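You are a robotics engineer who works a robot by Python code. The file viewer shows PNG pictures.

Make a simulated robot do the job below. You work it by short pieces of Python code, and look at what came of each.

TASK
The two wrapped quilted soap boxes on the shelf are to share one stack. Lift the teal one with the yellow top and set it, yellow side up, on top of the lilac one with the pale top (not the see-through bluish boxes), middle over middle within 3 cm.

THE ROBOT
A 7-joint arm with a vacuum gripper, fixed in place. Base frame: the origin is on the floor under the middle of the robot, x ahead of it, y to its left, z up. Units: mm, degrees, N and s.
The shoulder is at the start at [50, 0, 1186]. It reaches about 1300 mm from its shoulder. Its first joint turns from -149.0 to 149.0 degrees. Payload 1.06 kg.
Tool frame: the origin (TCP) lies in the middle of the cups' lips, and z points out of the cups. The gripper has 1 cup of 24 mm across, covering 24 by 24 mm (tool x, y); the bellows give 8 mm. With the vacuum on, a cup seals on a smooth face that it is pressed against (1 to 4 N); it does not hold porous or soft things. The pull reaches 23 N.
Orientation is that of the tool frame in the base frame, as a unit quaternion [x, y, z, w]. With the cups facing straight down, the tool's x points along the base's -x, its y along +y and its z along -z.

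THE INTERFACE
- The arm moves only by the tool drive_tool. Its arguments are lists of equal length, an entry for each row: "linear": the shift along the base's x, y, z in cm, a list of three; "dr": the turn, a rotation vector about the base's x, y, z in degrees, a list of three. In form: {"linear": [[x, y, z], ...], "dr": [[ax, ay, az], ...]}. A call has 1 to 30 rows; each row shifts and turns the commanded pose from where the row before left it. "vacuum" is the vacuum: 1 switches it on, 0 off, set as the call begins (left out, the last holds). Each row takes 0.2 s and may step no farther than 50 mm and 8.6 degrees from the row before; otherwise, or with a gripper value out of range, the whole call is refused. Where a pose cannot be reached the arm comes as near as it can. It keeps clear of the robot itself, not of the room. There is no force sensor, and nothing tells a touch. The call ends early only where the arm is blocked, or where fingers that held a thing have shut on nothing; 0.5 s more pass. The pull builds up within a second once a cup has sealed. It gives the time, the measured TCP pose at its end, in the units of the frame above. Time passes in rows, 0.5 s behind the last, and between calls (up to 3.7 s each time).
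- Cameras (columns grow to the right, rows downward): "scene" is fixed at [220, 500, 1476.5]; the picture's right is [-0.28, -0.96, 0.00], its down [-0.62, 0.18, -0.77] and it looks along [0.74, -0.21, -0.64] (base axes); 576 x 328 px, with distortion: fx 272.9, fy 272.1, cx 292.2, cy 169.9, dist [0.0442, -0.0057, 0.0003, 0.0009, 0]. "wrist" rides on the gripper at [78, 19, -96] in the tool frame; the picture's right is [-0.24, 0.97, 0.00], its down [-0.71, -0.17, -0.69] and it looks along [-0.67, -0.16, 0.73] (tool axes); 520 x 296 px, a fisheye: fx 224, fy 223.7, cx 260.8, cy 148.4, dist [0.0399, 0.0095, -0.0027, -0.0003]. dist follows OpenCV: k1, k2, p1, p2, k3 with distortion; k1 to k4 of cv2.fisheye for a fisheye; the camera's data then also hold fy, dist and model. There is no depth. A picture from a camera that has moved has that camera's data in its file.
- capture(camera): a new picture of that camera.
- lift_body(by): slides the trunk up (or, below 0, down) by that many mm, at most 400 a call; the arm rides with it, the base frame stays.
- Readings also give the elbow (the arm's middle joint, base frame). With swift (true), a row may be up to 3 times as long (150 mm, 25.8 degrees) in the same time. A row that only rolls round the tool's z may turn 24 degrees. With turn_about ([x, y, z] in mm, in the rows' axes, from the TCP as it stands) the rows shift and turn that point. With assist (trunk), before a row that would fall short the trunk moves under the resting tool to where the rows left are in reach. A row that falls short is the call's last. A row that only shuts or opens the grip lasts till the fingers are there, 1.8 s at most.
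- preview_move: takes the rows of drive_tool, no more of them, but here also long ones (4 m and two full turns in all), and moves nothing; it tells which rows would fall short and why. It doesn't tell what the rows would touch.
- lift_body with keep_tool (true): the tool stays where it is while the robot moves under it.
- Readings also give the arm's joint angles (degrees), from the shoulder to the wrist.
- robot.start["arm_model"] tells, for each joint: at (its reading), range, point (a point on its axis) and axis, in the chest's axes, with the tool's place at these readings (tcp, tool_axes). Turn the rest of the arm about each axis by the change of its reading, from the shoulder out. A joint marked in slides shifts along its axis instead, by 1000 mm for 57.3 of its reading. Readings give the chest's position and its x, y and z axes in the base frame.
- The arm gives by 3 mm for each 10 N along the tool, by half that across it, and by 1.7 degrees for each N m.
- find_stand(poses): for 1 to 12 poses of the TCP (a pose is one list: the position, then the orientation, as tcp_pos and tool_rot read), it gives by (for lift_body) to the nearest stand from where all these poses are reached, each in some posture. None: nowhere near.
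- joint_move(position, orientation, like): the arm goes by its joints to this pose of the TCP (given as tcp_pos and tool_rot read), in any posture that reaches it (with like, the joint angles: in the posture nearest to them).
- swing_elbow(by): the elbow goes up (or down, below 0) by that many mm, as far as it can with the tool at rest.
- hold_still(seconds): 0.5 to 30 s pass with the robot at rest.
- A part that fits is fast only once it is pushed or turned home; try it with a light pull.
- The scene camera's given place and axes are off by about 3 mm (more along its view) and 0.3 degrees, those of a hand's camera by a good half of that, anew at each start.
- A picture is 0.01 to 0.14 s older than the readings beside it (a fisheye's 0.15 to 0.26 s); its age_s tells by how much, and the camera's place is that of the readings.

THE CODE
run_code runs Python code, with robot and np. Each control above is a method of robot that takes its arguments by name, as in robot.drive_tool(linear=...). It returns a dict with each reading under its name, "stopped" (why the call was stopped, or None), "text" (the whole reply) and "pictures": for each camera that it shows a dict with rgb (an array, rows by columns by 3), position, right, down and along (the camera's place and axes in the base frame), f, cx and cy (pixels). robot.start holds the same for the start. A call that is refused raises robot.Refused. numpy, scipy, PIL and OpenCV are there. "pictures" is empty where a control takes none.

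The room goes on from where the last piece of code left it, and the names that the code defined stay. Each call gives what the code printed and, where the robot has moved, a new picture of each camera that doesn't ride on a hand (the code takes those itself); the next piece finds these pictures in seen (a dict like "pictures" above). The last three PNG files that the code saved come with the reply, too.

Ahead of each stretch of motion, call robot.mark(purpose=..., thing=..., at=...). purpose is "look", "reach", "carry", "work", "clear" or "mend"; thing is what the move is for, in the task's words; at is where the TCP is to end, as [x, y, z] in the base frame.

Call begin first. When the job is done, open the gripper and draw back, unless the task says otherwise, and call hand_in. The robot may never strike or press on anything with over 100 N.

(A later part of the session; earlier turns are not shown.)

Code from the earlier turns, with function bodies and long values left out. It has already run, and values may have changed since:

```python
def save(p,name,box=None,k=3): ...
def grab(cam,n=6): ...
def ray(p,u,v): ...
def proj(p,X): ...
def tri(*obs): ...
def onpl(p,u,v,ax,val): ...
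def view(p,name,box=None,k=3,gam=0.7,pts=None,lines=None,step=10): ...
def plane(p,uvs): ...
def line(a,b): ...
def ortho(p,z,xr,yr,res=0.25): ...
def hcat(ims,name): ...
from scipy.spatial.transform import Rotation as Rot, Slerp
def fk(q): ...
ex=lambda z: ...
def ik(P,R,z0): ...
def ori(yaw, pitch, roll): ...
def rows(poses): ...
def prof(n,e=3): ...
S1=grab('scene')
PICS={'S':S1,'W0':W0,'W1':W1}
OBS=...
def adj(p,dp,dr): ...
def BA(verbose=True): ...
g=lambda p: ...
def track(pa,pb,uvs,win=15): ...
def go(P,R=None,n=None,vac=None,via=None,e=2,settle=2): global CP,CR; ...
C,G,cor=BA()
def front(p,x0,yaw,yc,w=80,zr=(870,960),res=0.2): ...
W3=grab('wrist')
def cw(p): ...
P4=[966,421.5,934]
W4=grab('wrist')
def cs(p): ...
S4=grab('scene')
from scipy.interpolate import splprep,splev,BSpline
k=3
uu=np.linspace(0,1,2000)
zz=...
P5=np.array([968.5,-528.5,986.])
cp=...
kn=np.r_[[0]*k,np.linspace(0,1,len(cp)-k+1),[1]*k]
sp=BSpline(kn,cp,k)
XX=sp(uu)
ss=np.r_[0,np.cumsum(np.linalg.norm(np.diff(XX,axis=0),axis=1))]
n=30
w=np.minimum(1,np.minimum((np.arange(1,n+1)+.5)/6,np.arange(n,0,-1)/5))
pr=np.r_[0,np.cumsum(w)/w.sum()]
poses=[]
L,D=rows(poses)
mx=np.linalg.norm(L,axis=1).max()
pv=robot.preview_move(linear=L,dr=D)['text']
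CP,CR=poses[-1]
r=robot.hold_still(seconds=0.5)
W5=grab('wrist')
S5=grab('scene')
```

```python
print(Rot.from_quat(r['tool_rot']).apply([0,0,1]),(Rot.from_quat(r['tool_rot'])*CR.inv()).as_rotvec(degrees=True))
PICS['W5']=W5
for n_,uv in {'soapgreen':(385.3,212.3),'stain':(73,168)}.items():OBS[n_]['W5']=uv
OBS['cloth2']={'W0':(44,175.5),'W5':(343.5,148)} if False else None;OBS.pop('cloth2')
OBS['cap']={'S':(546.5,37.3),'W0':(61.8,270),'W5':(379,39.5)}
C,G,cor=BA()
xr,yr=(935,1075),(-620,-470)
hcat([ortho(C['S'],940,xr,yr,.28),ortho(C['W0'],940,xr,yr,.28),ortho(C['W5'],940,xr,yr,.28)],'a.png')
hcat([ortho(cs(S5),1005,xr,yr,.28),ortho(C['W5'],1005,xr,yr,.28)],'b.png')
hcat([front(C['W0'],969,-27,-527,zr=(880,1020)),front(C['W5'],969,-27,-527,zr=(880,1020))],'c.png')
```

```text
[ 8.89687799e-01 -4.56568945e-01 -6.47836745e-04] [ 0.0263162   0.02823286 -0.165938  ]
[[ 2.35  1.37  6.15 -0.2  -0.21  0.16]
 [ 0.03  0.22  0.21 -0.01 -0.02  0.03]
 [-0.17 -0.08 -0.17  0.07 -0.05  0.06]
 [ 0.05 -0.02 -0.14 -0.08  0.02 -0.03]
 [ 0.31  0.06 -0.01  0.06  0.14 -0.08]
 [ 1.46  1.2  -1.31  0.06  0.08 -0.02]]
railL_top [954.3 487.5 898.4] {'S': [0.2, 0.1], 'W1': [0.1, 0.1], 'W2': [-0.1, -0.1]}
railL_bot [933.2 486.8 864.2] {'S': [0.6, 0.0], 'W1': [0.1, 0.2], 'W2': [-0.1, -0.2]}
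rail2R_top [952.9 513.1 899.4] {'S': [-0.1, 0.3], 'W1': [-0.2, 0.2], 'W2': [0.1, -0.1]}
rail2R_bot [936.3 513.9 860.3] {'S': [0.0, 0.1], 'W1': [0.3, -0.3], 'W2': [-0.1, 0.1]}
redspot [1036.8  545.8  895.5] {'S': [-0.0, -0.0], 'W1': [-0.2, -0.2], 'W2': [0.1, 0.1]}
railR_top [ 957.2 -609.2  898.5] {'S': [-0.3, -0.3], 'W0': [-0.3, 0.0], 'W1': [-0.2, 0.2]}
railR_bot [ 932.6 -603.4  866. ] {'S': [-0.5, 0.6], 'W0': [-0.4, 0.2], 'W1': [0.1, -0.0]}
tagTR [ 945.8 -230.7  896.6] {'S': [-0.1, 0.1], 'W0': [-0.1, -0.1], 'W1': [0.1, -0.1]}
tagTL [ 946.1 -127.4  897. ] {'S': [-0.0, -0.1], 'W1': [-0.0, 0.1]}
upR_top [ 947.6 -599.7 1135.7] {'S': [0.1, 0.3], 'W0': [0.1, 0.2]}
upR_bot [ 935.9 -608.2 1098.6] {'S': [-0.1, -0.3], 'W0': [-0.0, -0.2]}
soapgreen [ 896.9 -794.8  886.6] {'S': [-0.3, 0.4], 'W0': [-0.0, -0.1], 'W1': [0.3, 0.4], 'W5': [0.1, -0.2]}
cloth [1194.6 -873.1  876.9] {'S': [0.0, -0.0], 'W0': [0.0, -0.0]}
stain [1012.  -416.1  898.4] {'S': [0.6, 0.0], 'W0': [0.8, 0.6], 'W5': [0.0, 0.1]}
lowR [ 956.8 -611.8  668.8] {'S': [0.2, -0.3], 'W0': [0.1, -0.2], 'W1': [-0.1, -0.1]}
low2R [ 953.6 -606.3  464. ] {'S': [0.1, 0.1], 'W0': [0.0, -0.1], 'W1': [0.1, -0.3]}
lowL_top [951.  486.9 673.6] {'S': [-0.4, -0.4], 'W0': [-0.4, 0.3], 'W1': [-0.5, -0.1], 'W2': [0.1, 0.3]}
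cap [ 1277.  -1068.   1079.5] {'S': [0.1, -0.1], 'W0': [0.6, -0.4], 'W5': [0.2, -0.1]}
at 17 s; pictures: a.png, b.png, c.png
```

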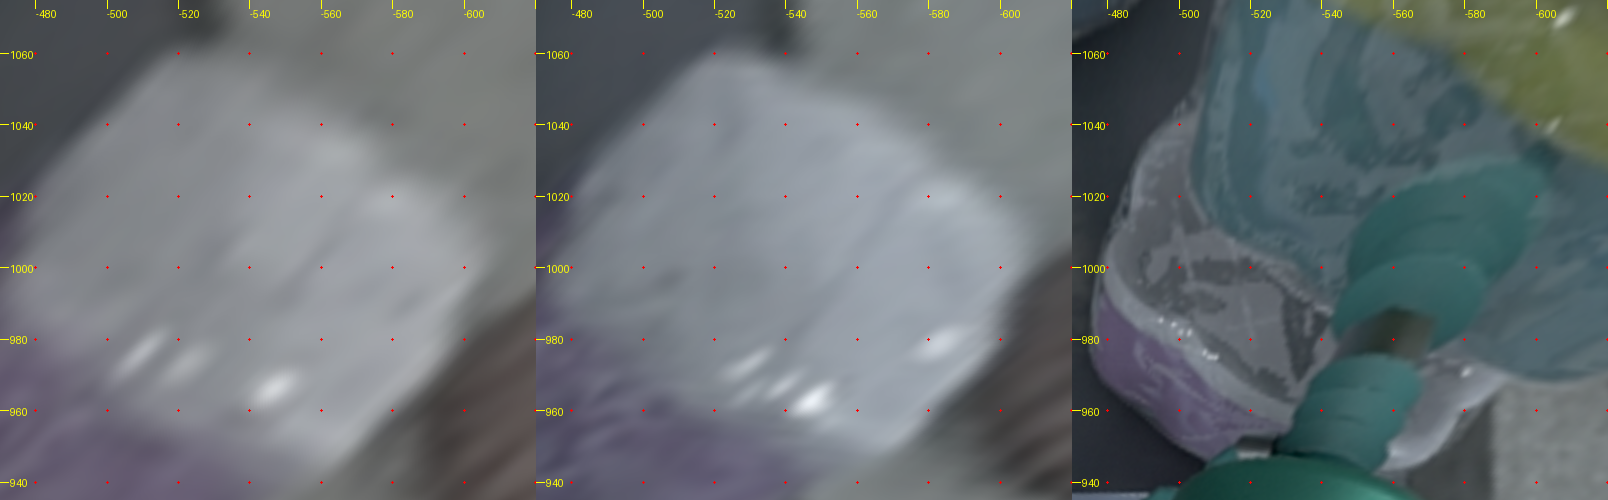

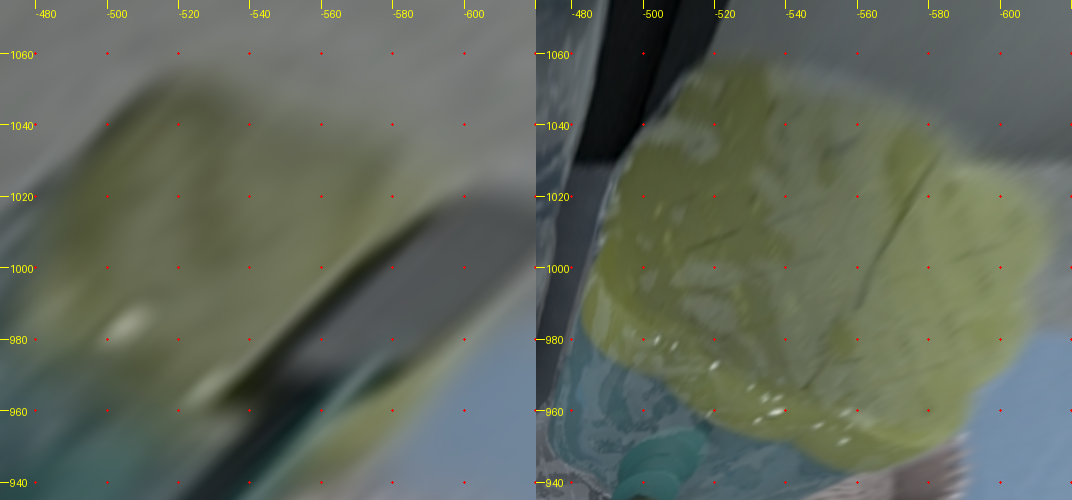

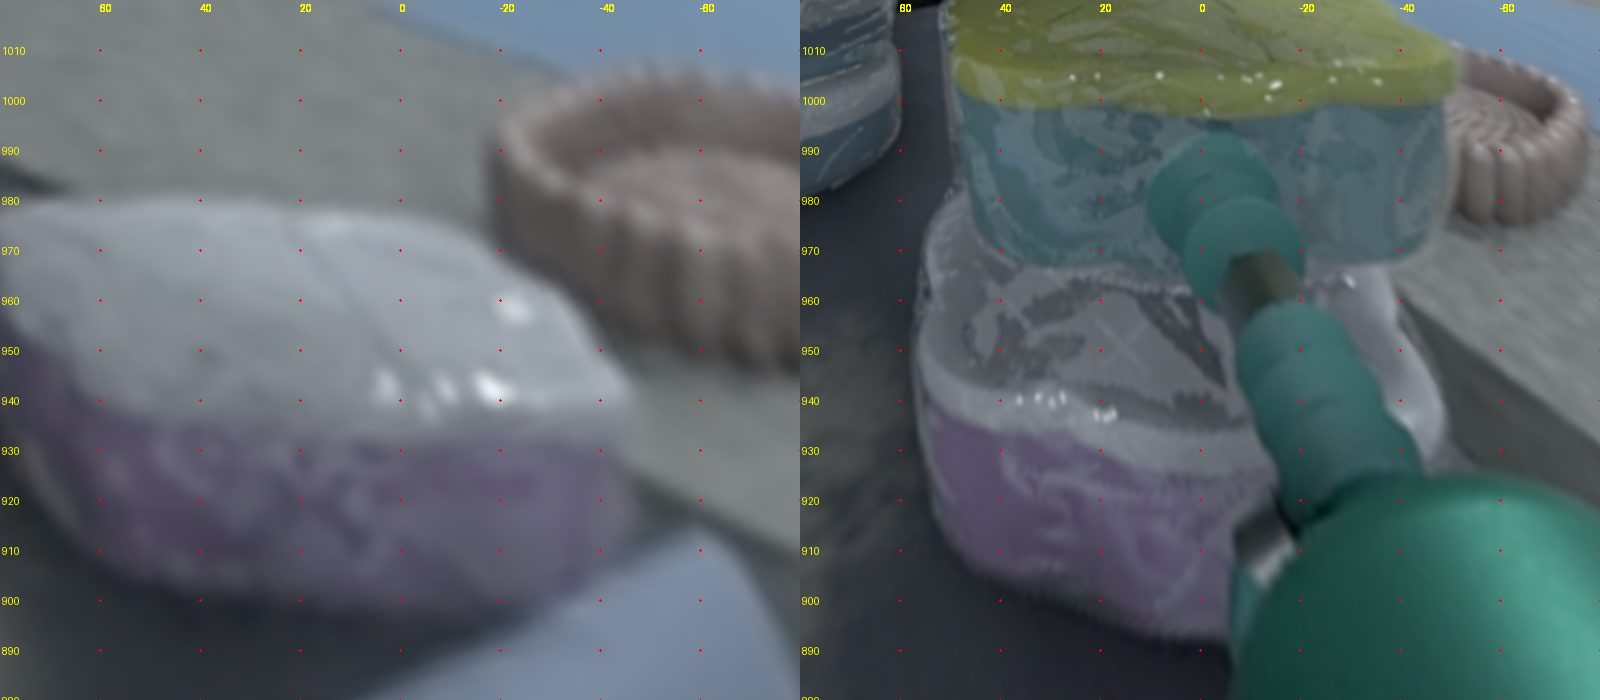

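```python
P6=CP+np.array([0.6,9.0,-17])
robot.mark(purpose='carry',thing='teal soap box, onto the lilac soap box',at=P6.tolist())
sl=Slerp([0,1],Rot.concatenate([CR,ori(-33,0,140)]))
poses=[(CP+(P6-CP)*[a,a,b],sl(a)) for a,b in [(0,0),(.25,.12),(.65,.36),(.93,.62),(1,.82),(1,.94),(1,1),(1,1),(1,1)]]
L,D=rows(poses);r=robot.drive_tool(linear=L,dr=D);CP,CR=poses[-1];print(r['text'])
W6=grab('wrist');S6=grab('scene');view(W6,'a.png',step=20);view(S6,'b.png',(440,60,560,150),10)
pts=[(213,32),(190,72),(240,100),(305,127),(345,136),(295,72),(270,57)]
print((track(W5,W6,pts,11)-pts).round(2))
hcat([front(cw(W6),966,-33,-517,zr=(880,1020))],'c.png')
```

```text
time_s: 18.5
tcp_pos: [969.3, -516.4, 968.4]
tool_rot: [0.708, 0.043, 0.567, 0.419]
joint angles: [28.6, 75.9, 11.3, 12.1, 18.1, 14.5, 122.6]
elbow: [722.1, -366.2, 991.0]
joints allow a turn about the tool's z of: [50.0, -290.0]
trunk travel left (down, up): [-681.0, 29.0]
chest position: [-0.2, 0.5, 1185.9]
chest axes: [[1.0, 0.0, 0.0], [0.0, 1.0, 0.0], [0.0, 0.0, 1.0]]
[[-16.59   3.93]
 [  0.51  -2.24]
 [  1.     0.59]
 [ -0.09  -0.05]
 [  4.97  -3.47]
 [-25.34 -13.44]
 [-21.06  -9.46]]
at 19 s; pictures: scene, a.png, b.png, c.png
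```

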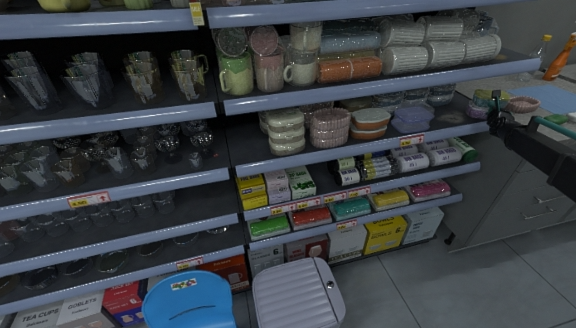

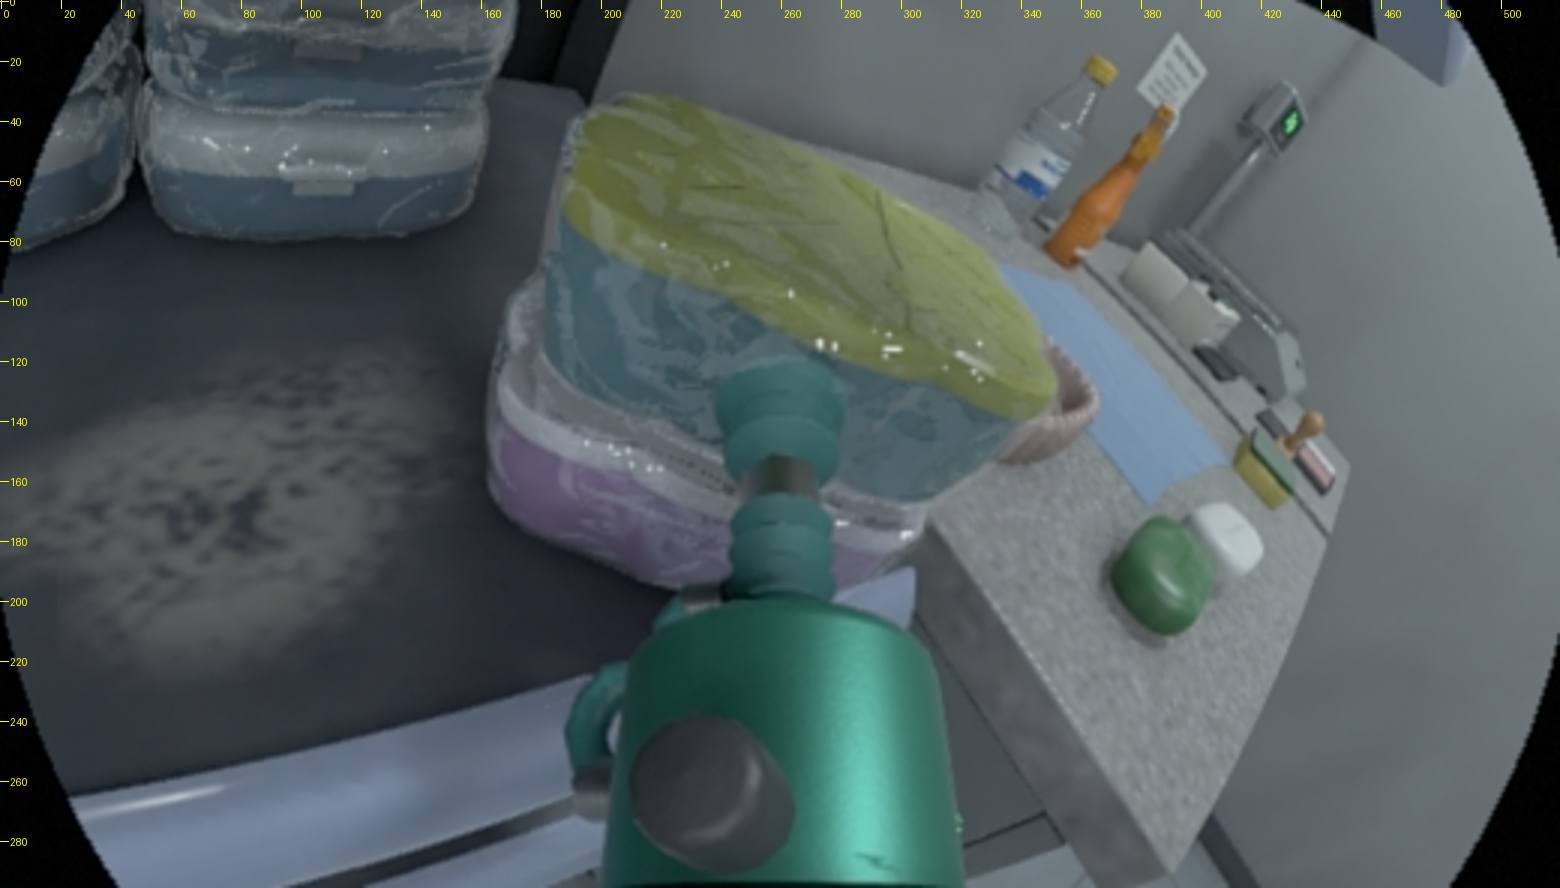

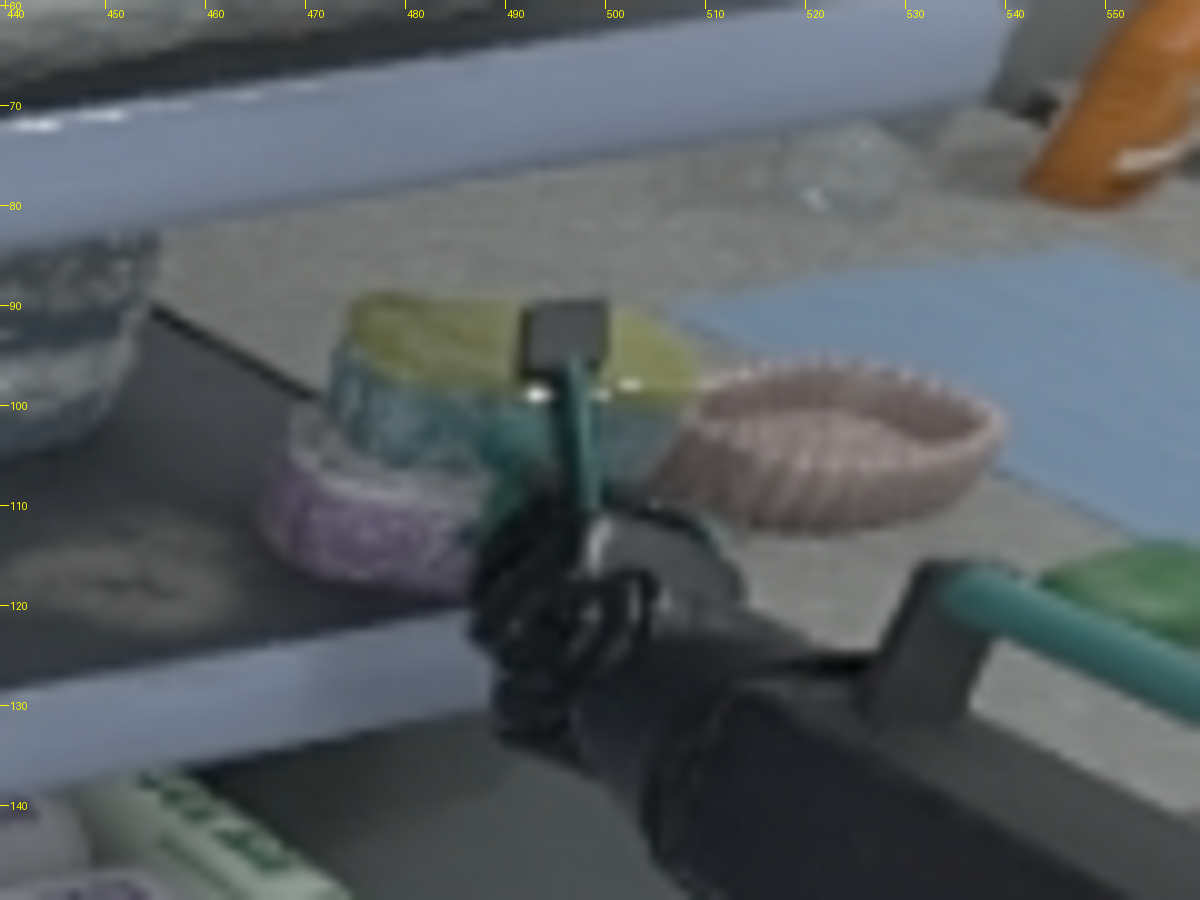

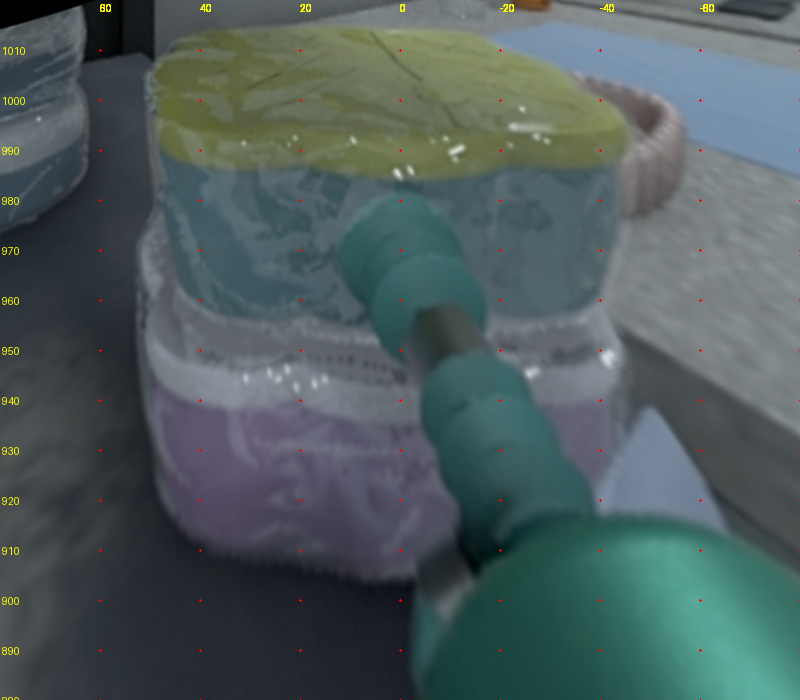

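```python
def ymask(p):
    a=np.asarray(p['rgb'],float);m=((a[...,1]-a[...,2])/(a[...,1]+1)>0.14)&(a[...,0]>a[...,2]);mm=np.zeros_like(m);mm[20:145,180:358]=m[20:145,180:358];return mm
for p in (W3,W4,W5,W6):
    m=ymask(p);vv,u_=np.nonzero(m);print(m.sum(),u_.mean().round(2),vv.mean().round(2))
im=np.stack([g(W5),g(W6),g(W6)],2);q=dict(W6);q['rgb']=im;view(q,'a.png',(160,20,370,200),6)
view(W6,'b.png',(150,80,330,210),7)
hcat([ortho(cw(W5),940,xr,yr,.28),ortho(cw(W6),940,xr,yr,.28),ortho(cw(W6),990,xr,yr,.28)],'c.png')
```

```text
9571 270.3 82.62
9609 270.39 81.87
8909 267.9 82.74
9008 269.09 82.64
at 19 s; pictures: a.png, b.png, c.png
```

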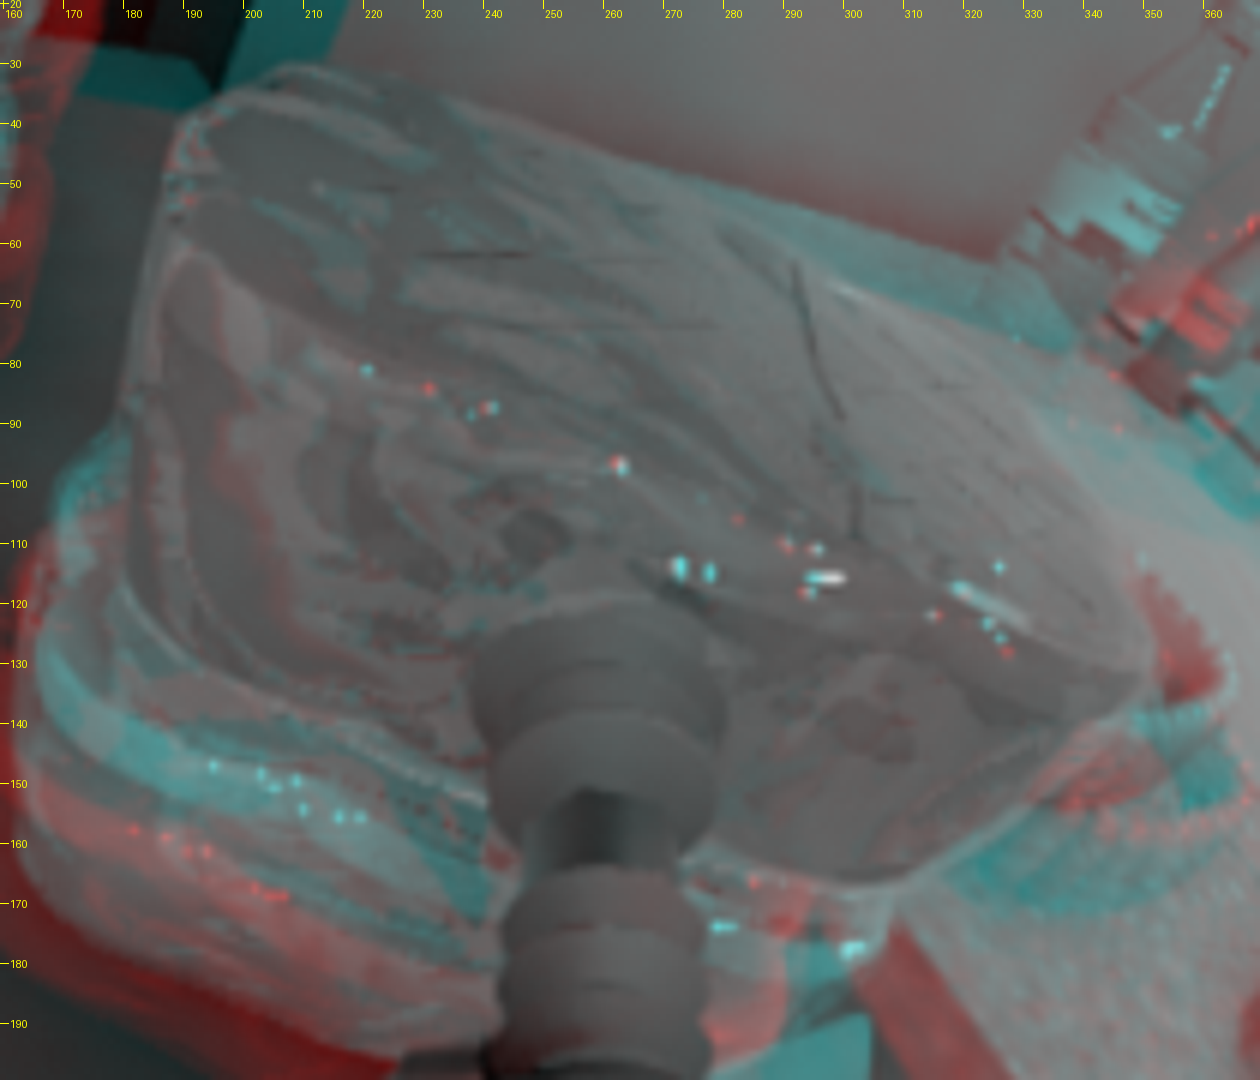

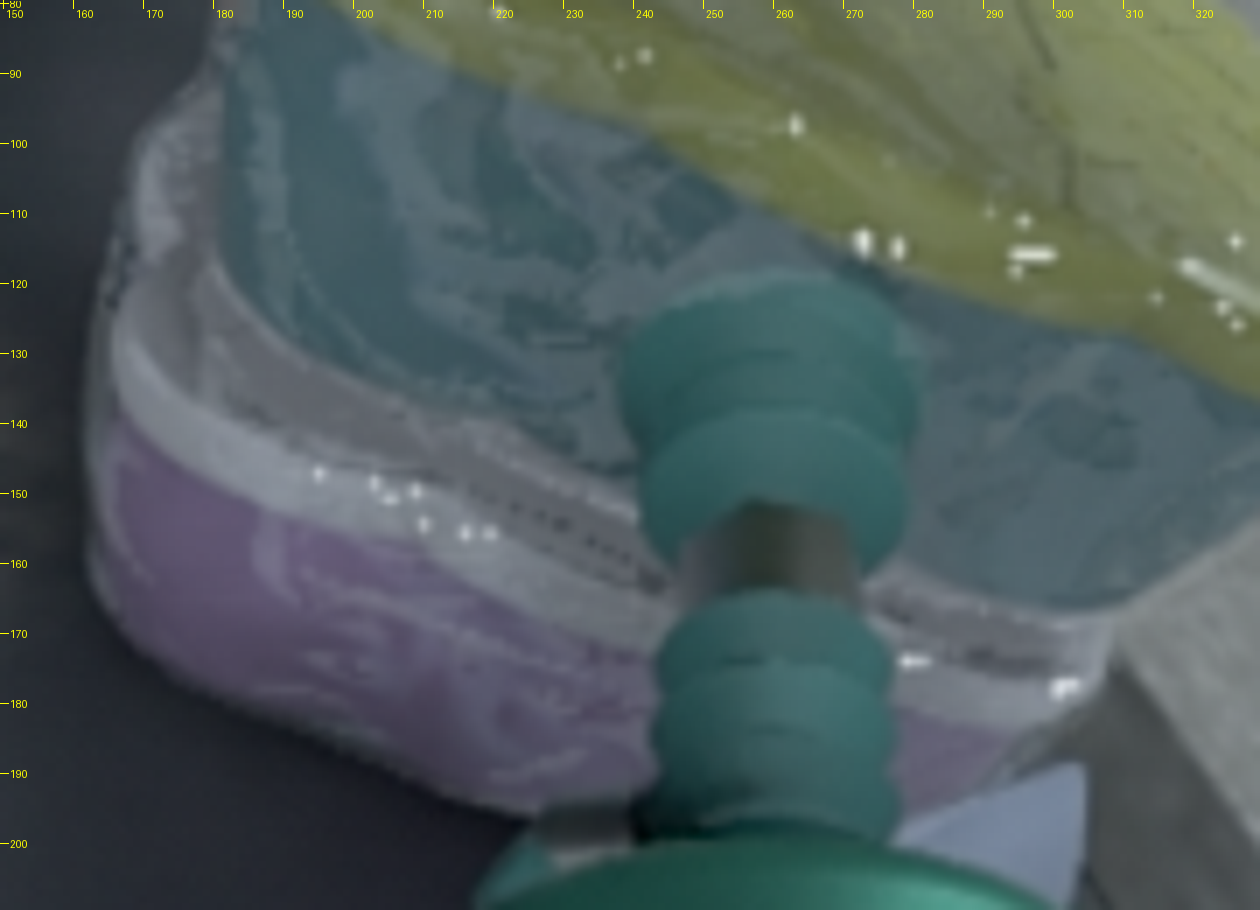

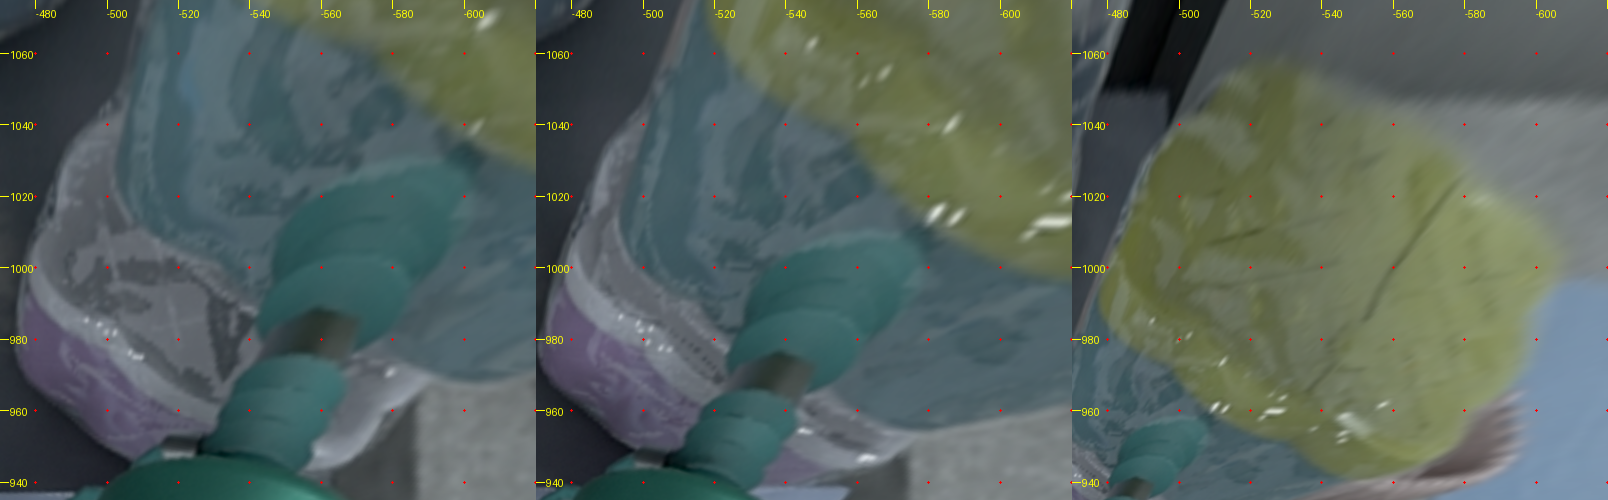

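```python
P7=CP+np.array([0,0,-2.2])
robot.mark(purpose='carry',thing='teal soap box, onto the lilac soap box',at=P7.tolist())
r=go(P7,n=1,settle=1)
W7=grab('wrist')
im=np.stack([g(W6),g(W7),g(W7)],2);q=dict(W7);q['rgb']=im;view(q,'a.png',(150,20,370,210),6)
```

```text
time_s: 19.0
tcp_pos: [968.9, -518.1, 964.8]
tool_rot: [0.707, 0.041, 0.568, 0.42]
joint angles: [28.6, 75.8, 11.3, 12.1, 17.9, 14.7, 122.8]
elbow: [719.0, -362.9, 992.5]
joints allow a turn about the tool's z of: [50.0, -290.0]
trunk travel left (down, up): [-681.0, 29.0]
chest position: [-0.1, 0.4, 1185.8]
chest axes: [[1.0, 0.0, 0.0], [0.0, 1.0, 0.0], [0.0, 0.0, 1.0]]
at 19 s; pictures: scene, a.png
```

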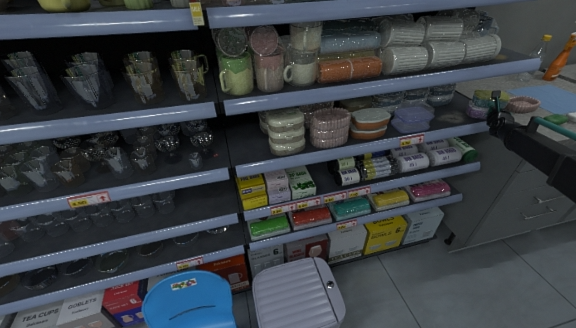

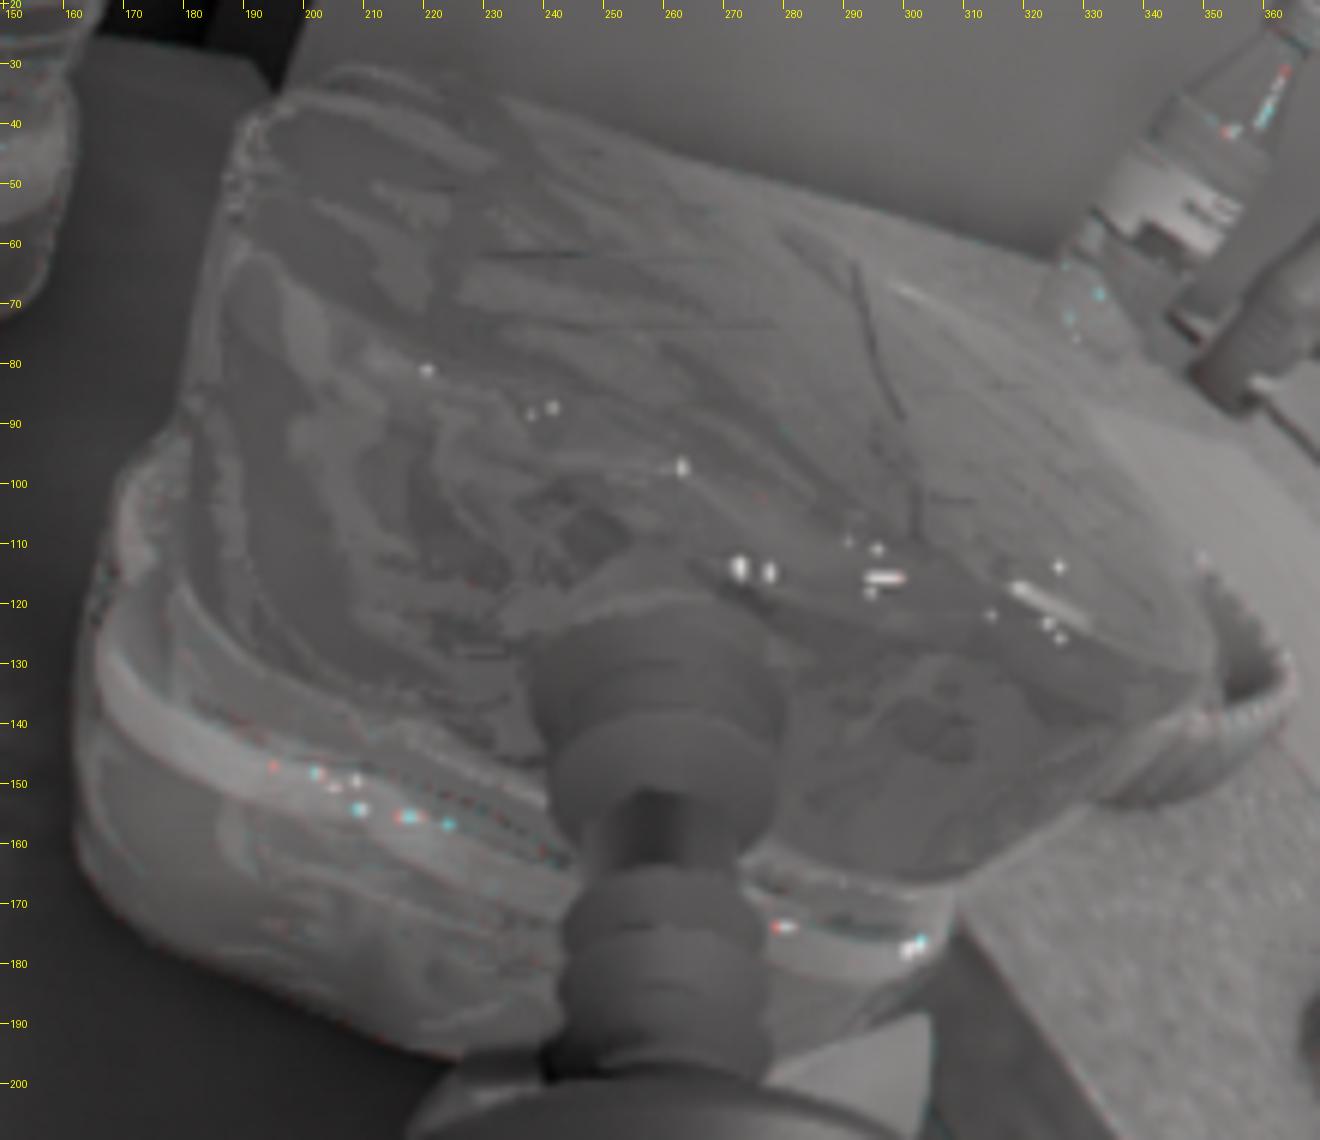

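```python
u=CR.apply([0,0,1]);P8=CP-u*150+np.array([0,0,20])
robot.mark(purpose='clear',thing='teal soap box on the lilac soap box',at=P8.round(1).tolist())
poses=[(CP,CR)]*5+[(CP-u*d+np.array([0,0,h]),CR) for d,h in [(6,0),(22,1),(52,5),(90,11),(125,17),(144,19.5),(150,20),(150,20),(150,20)]]
L,D=rows(poses);r=robot.drive_tool(linear=L,dr=D,vacuum=0);CP,CR=poses[-1];print(r['text'])
W8=grab('wrist');S8=grab('scene');view(W8,'a.png',step=20);view(S8,'b.png',(440,60,560,150),10)
hcat([ortho(C['S'],940,xr,yr,.28),ortho(cs(S8),987,xr,yr,.28),ortho(cw(W8),987,xr,yr,.28)],'c.png')
```

```text
time_s: 22.2
tcp_pos: [841.6, -437.0, 985.8]
tool_rot: [0.707, 0.042, 0.567, 0.42]
joint angles: [27.8, 74.4, 7.0, 7.8, 19.2, 16.2, 121.7]
elbow: [594.2, -287.0, 1014.7]
joints allow a turn about the tool's z of: [50.0, -290.0]
trunk travel left (down, up): [-681.0, 29.0]
chest position: [-0.1, 0.4, 1185.9]
chest axes: [[1.0, 0.0, 0.0], [0.0, 1.0, 0.0], [0.0, 0.0, 1.0]]
at 22 s; pictures: scene, a.png, b.png, c.png
```

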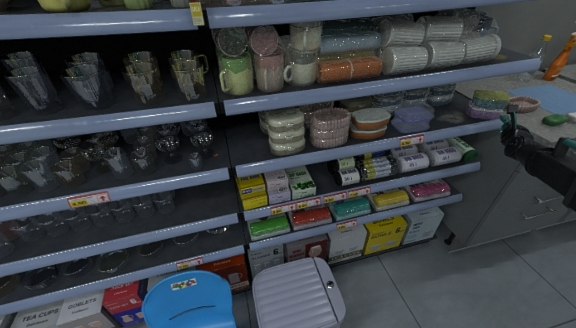

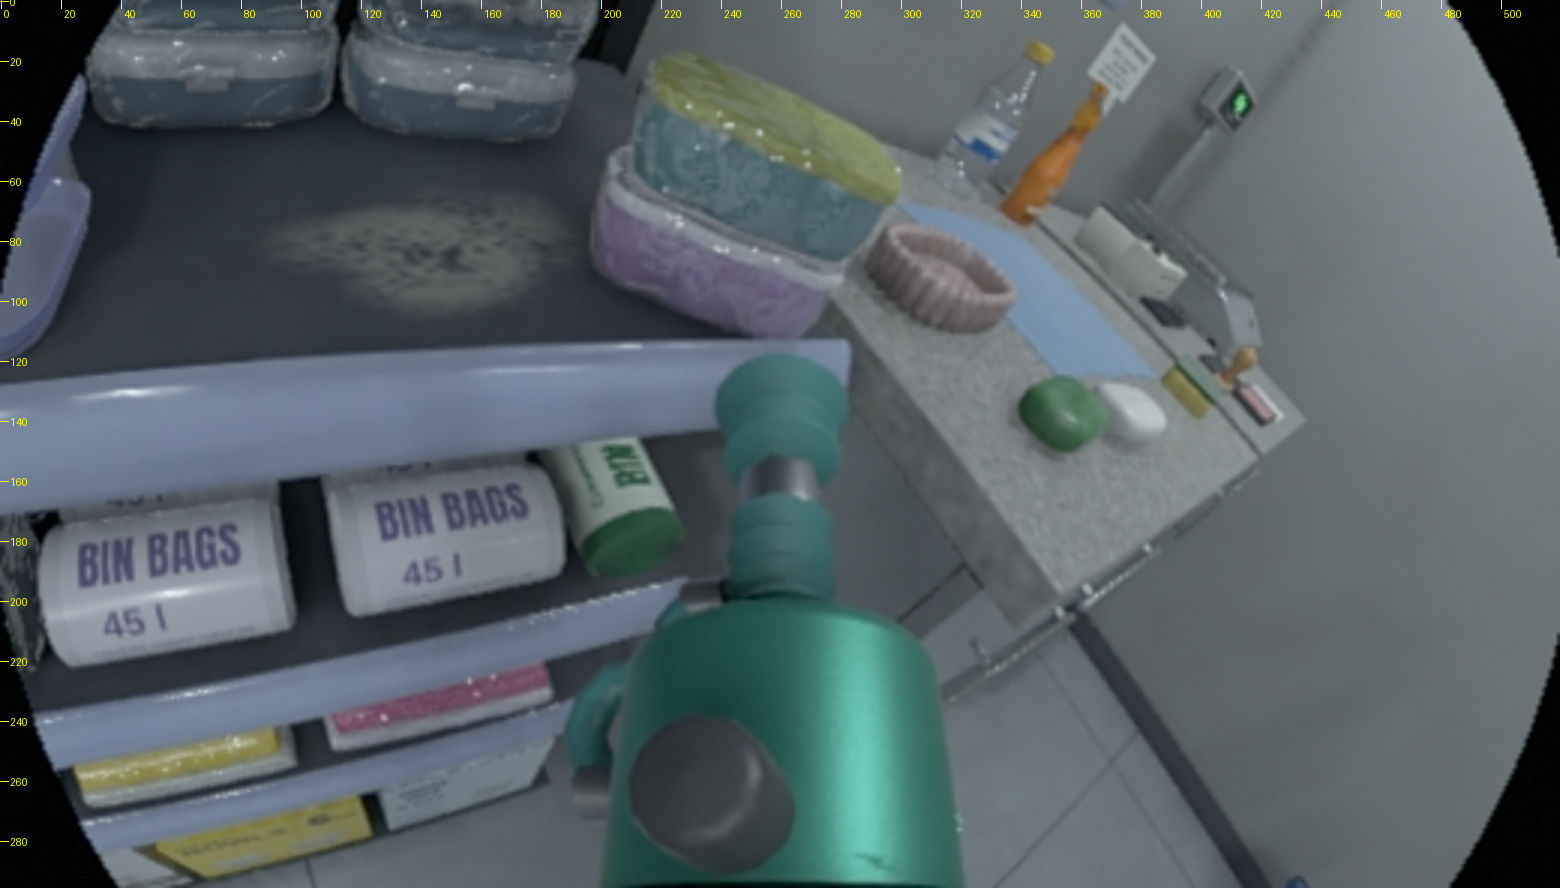

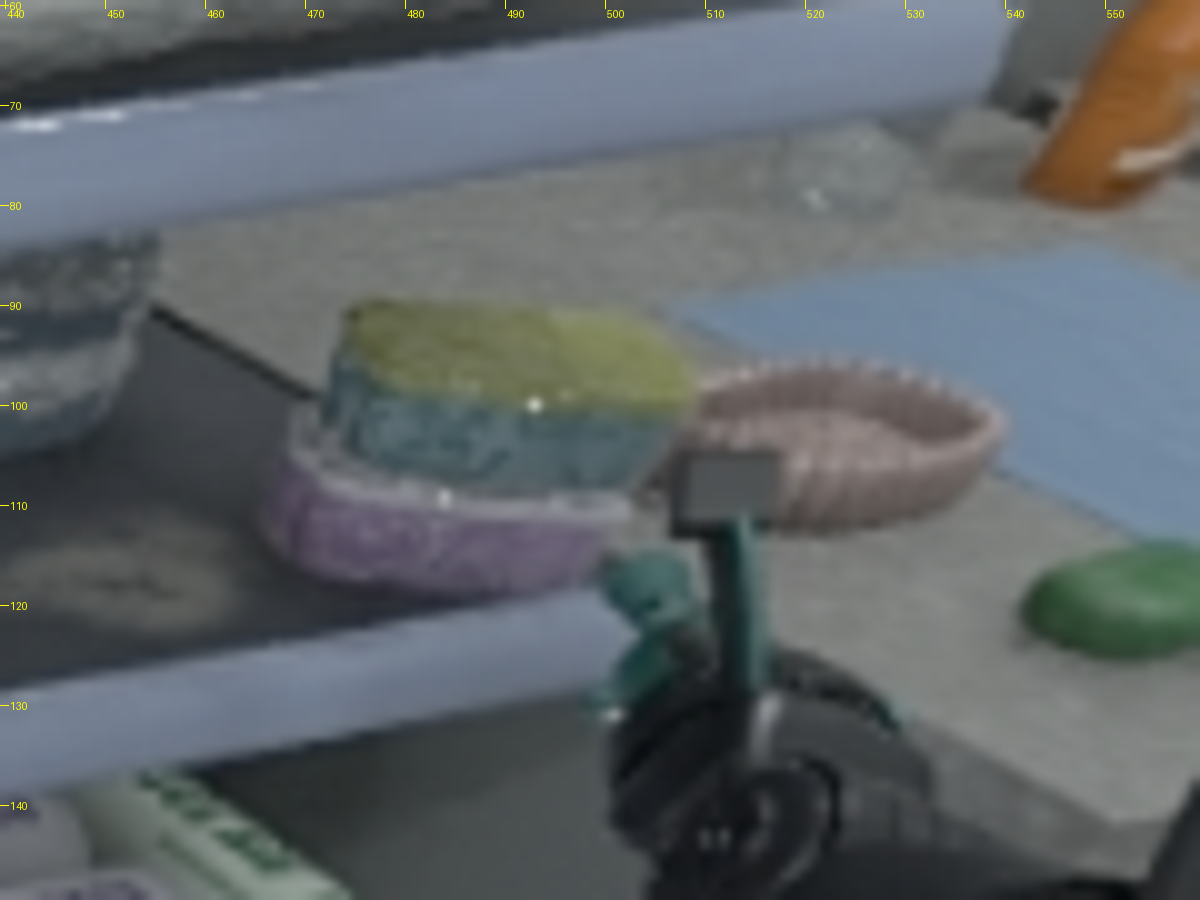

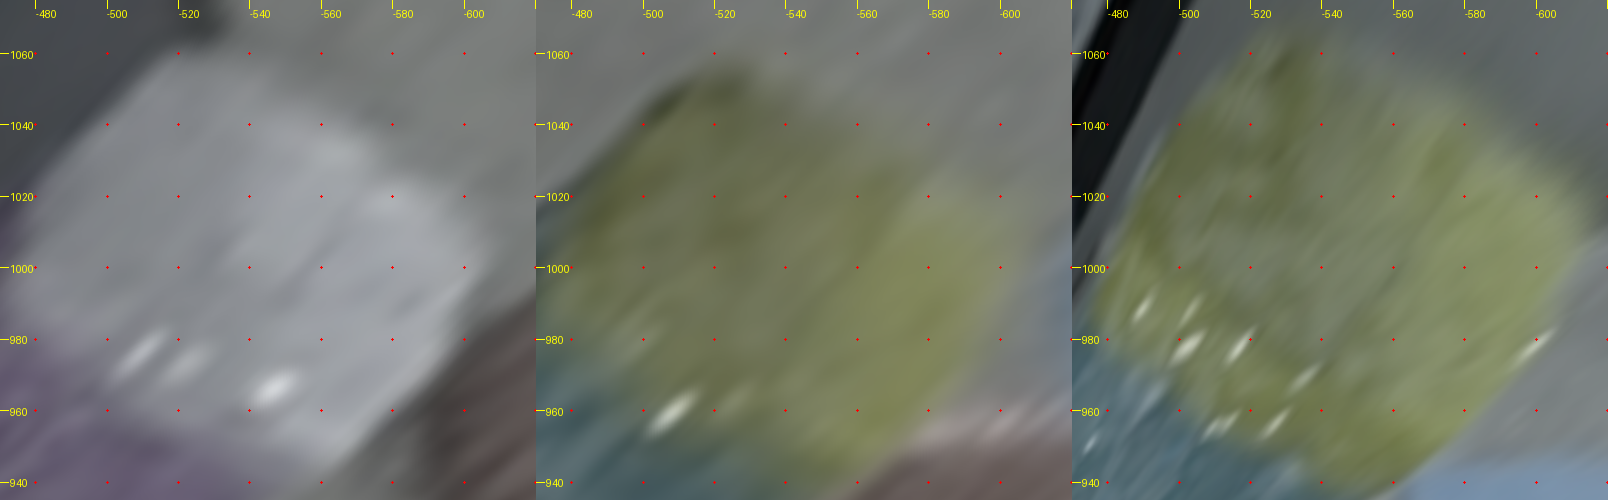

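```python
q=dict(S8);q['rgb']=np.stack([g(S1),g(S8),g(S8)],2);view(q,'a.png',(150,0,576,260),4,step=50)
hcat([front(cw(W8),966,-33,-517,zr=(880,1020))],'b.png')
```

```text
at 22 s; pictures: a.png, b.png
```

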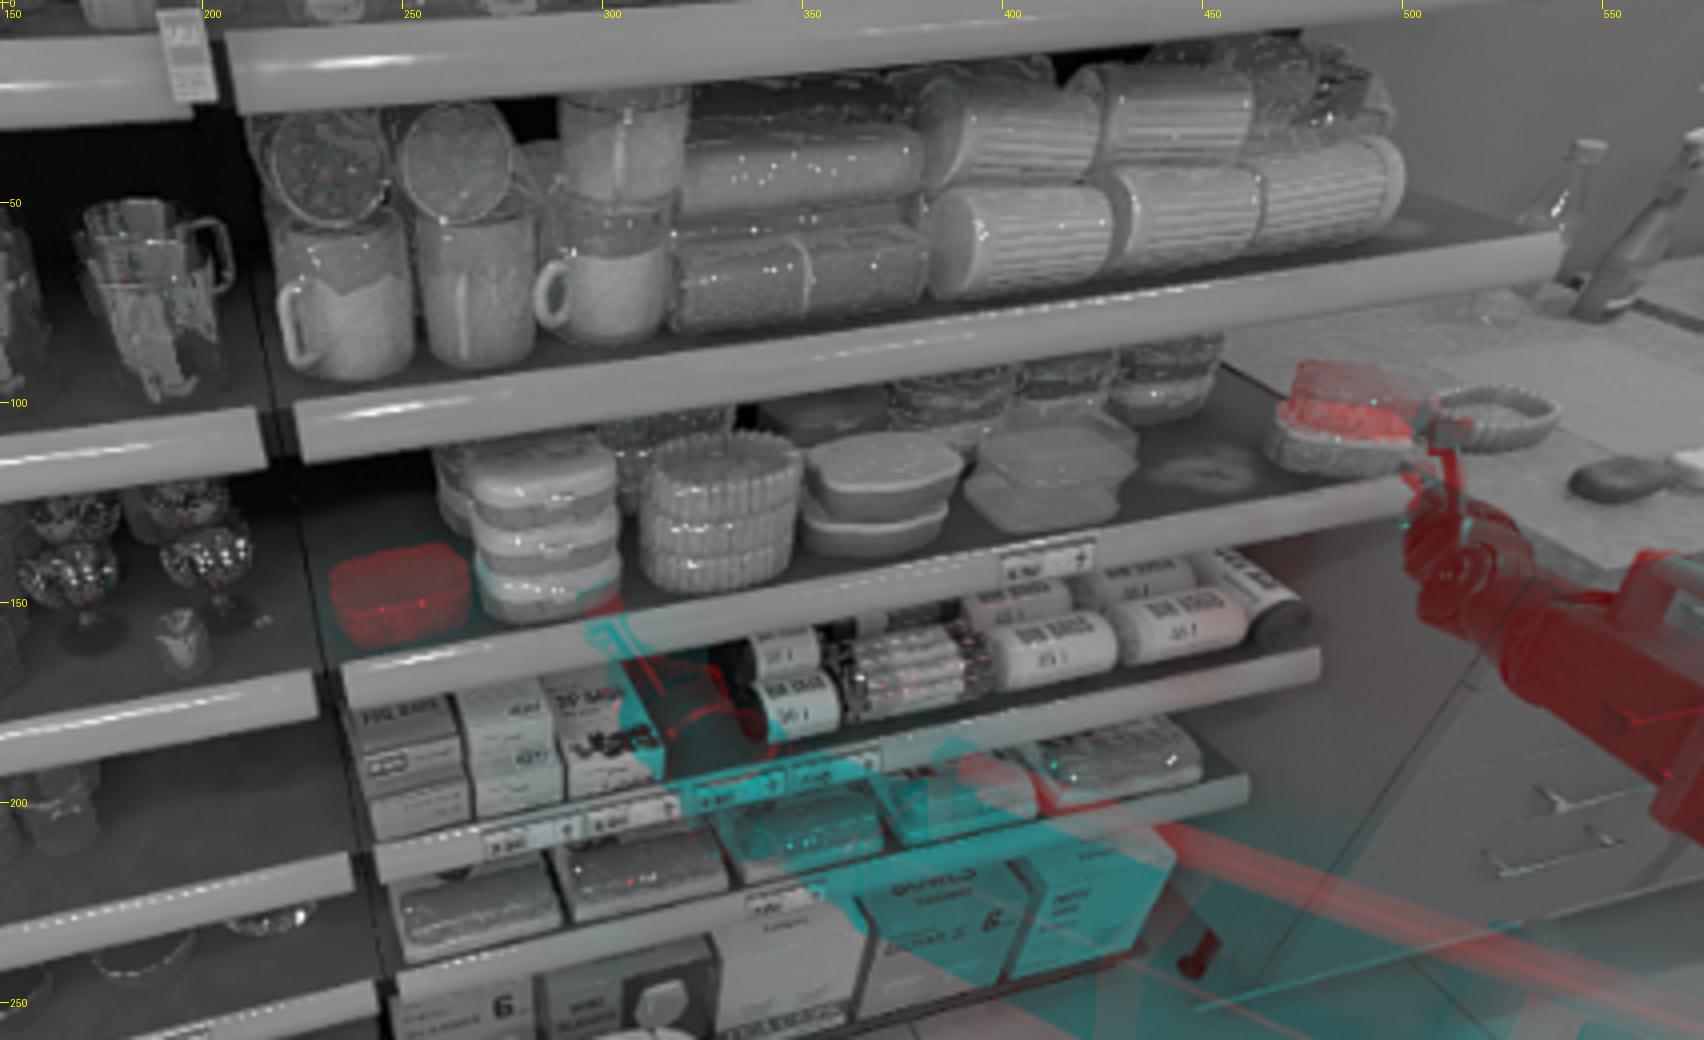

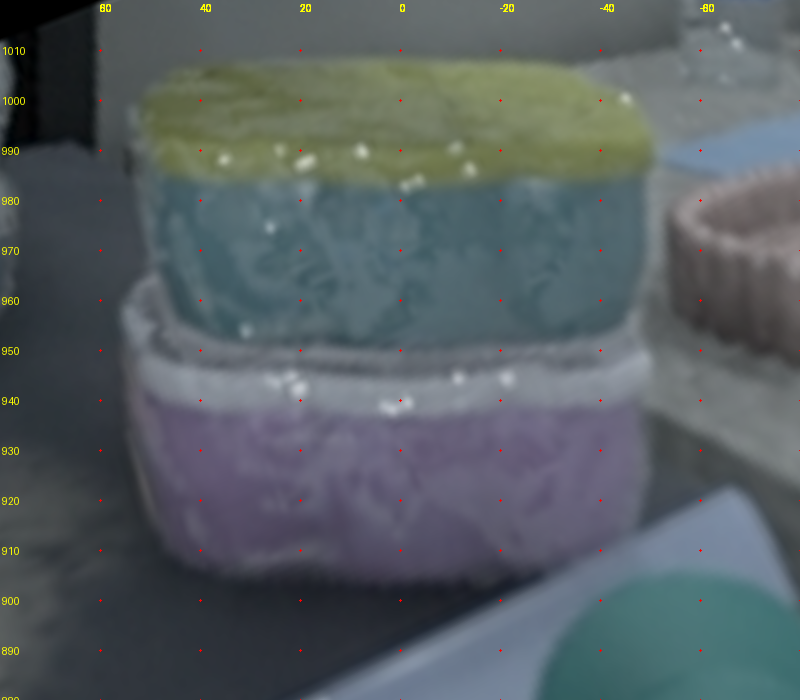

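Request:
hand_in()

```text
Handed in.
```

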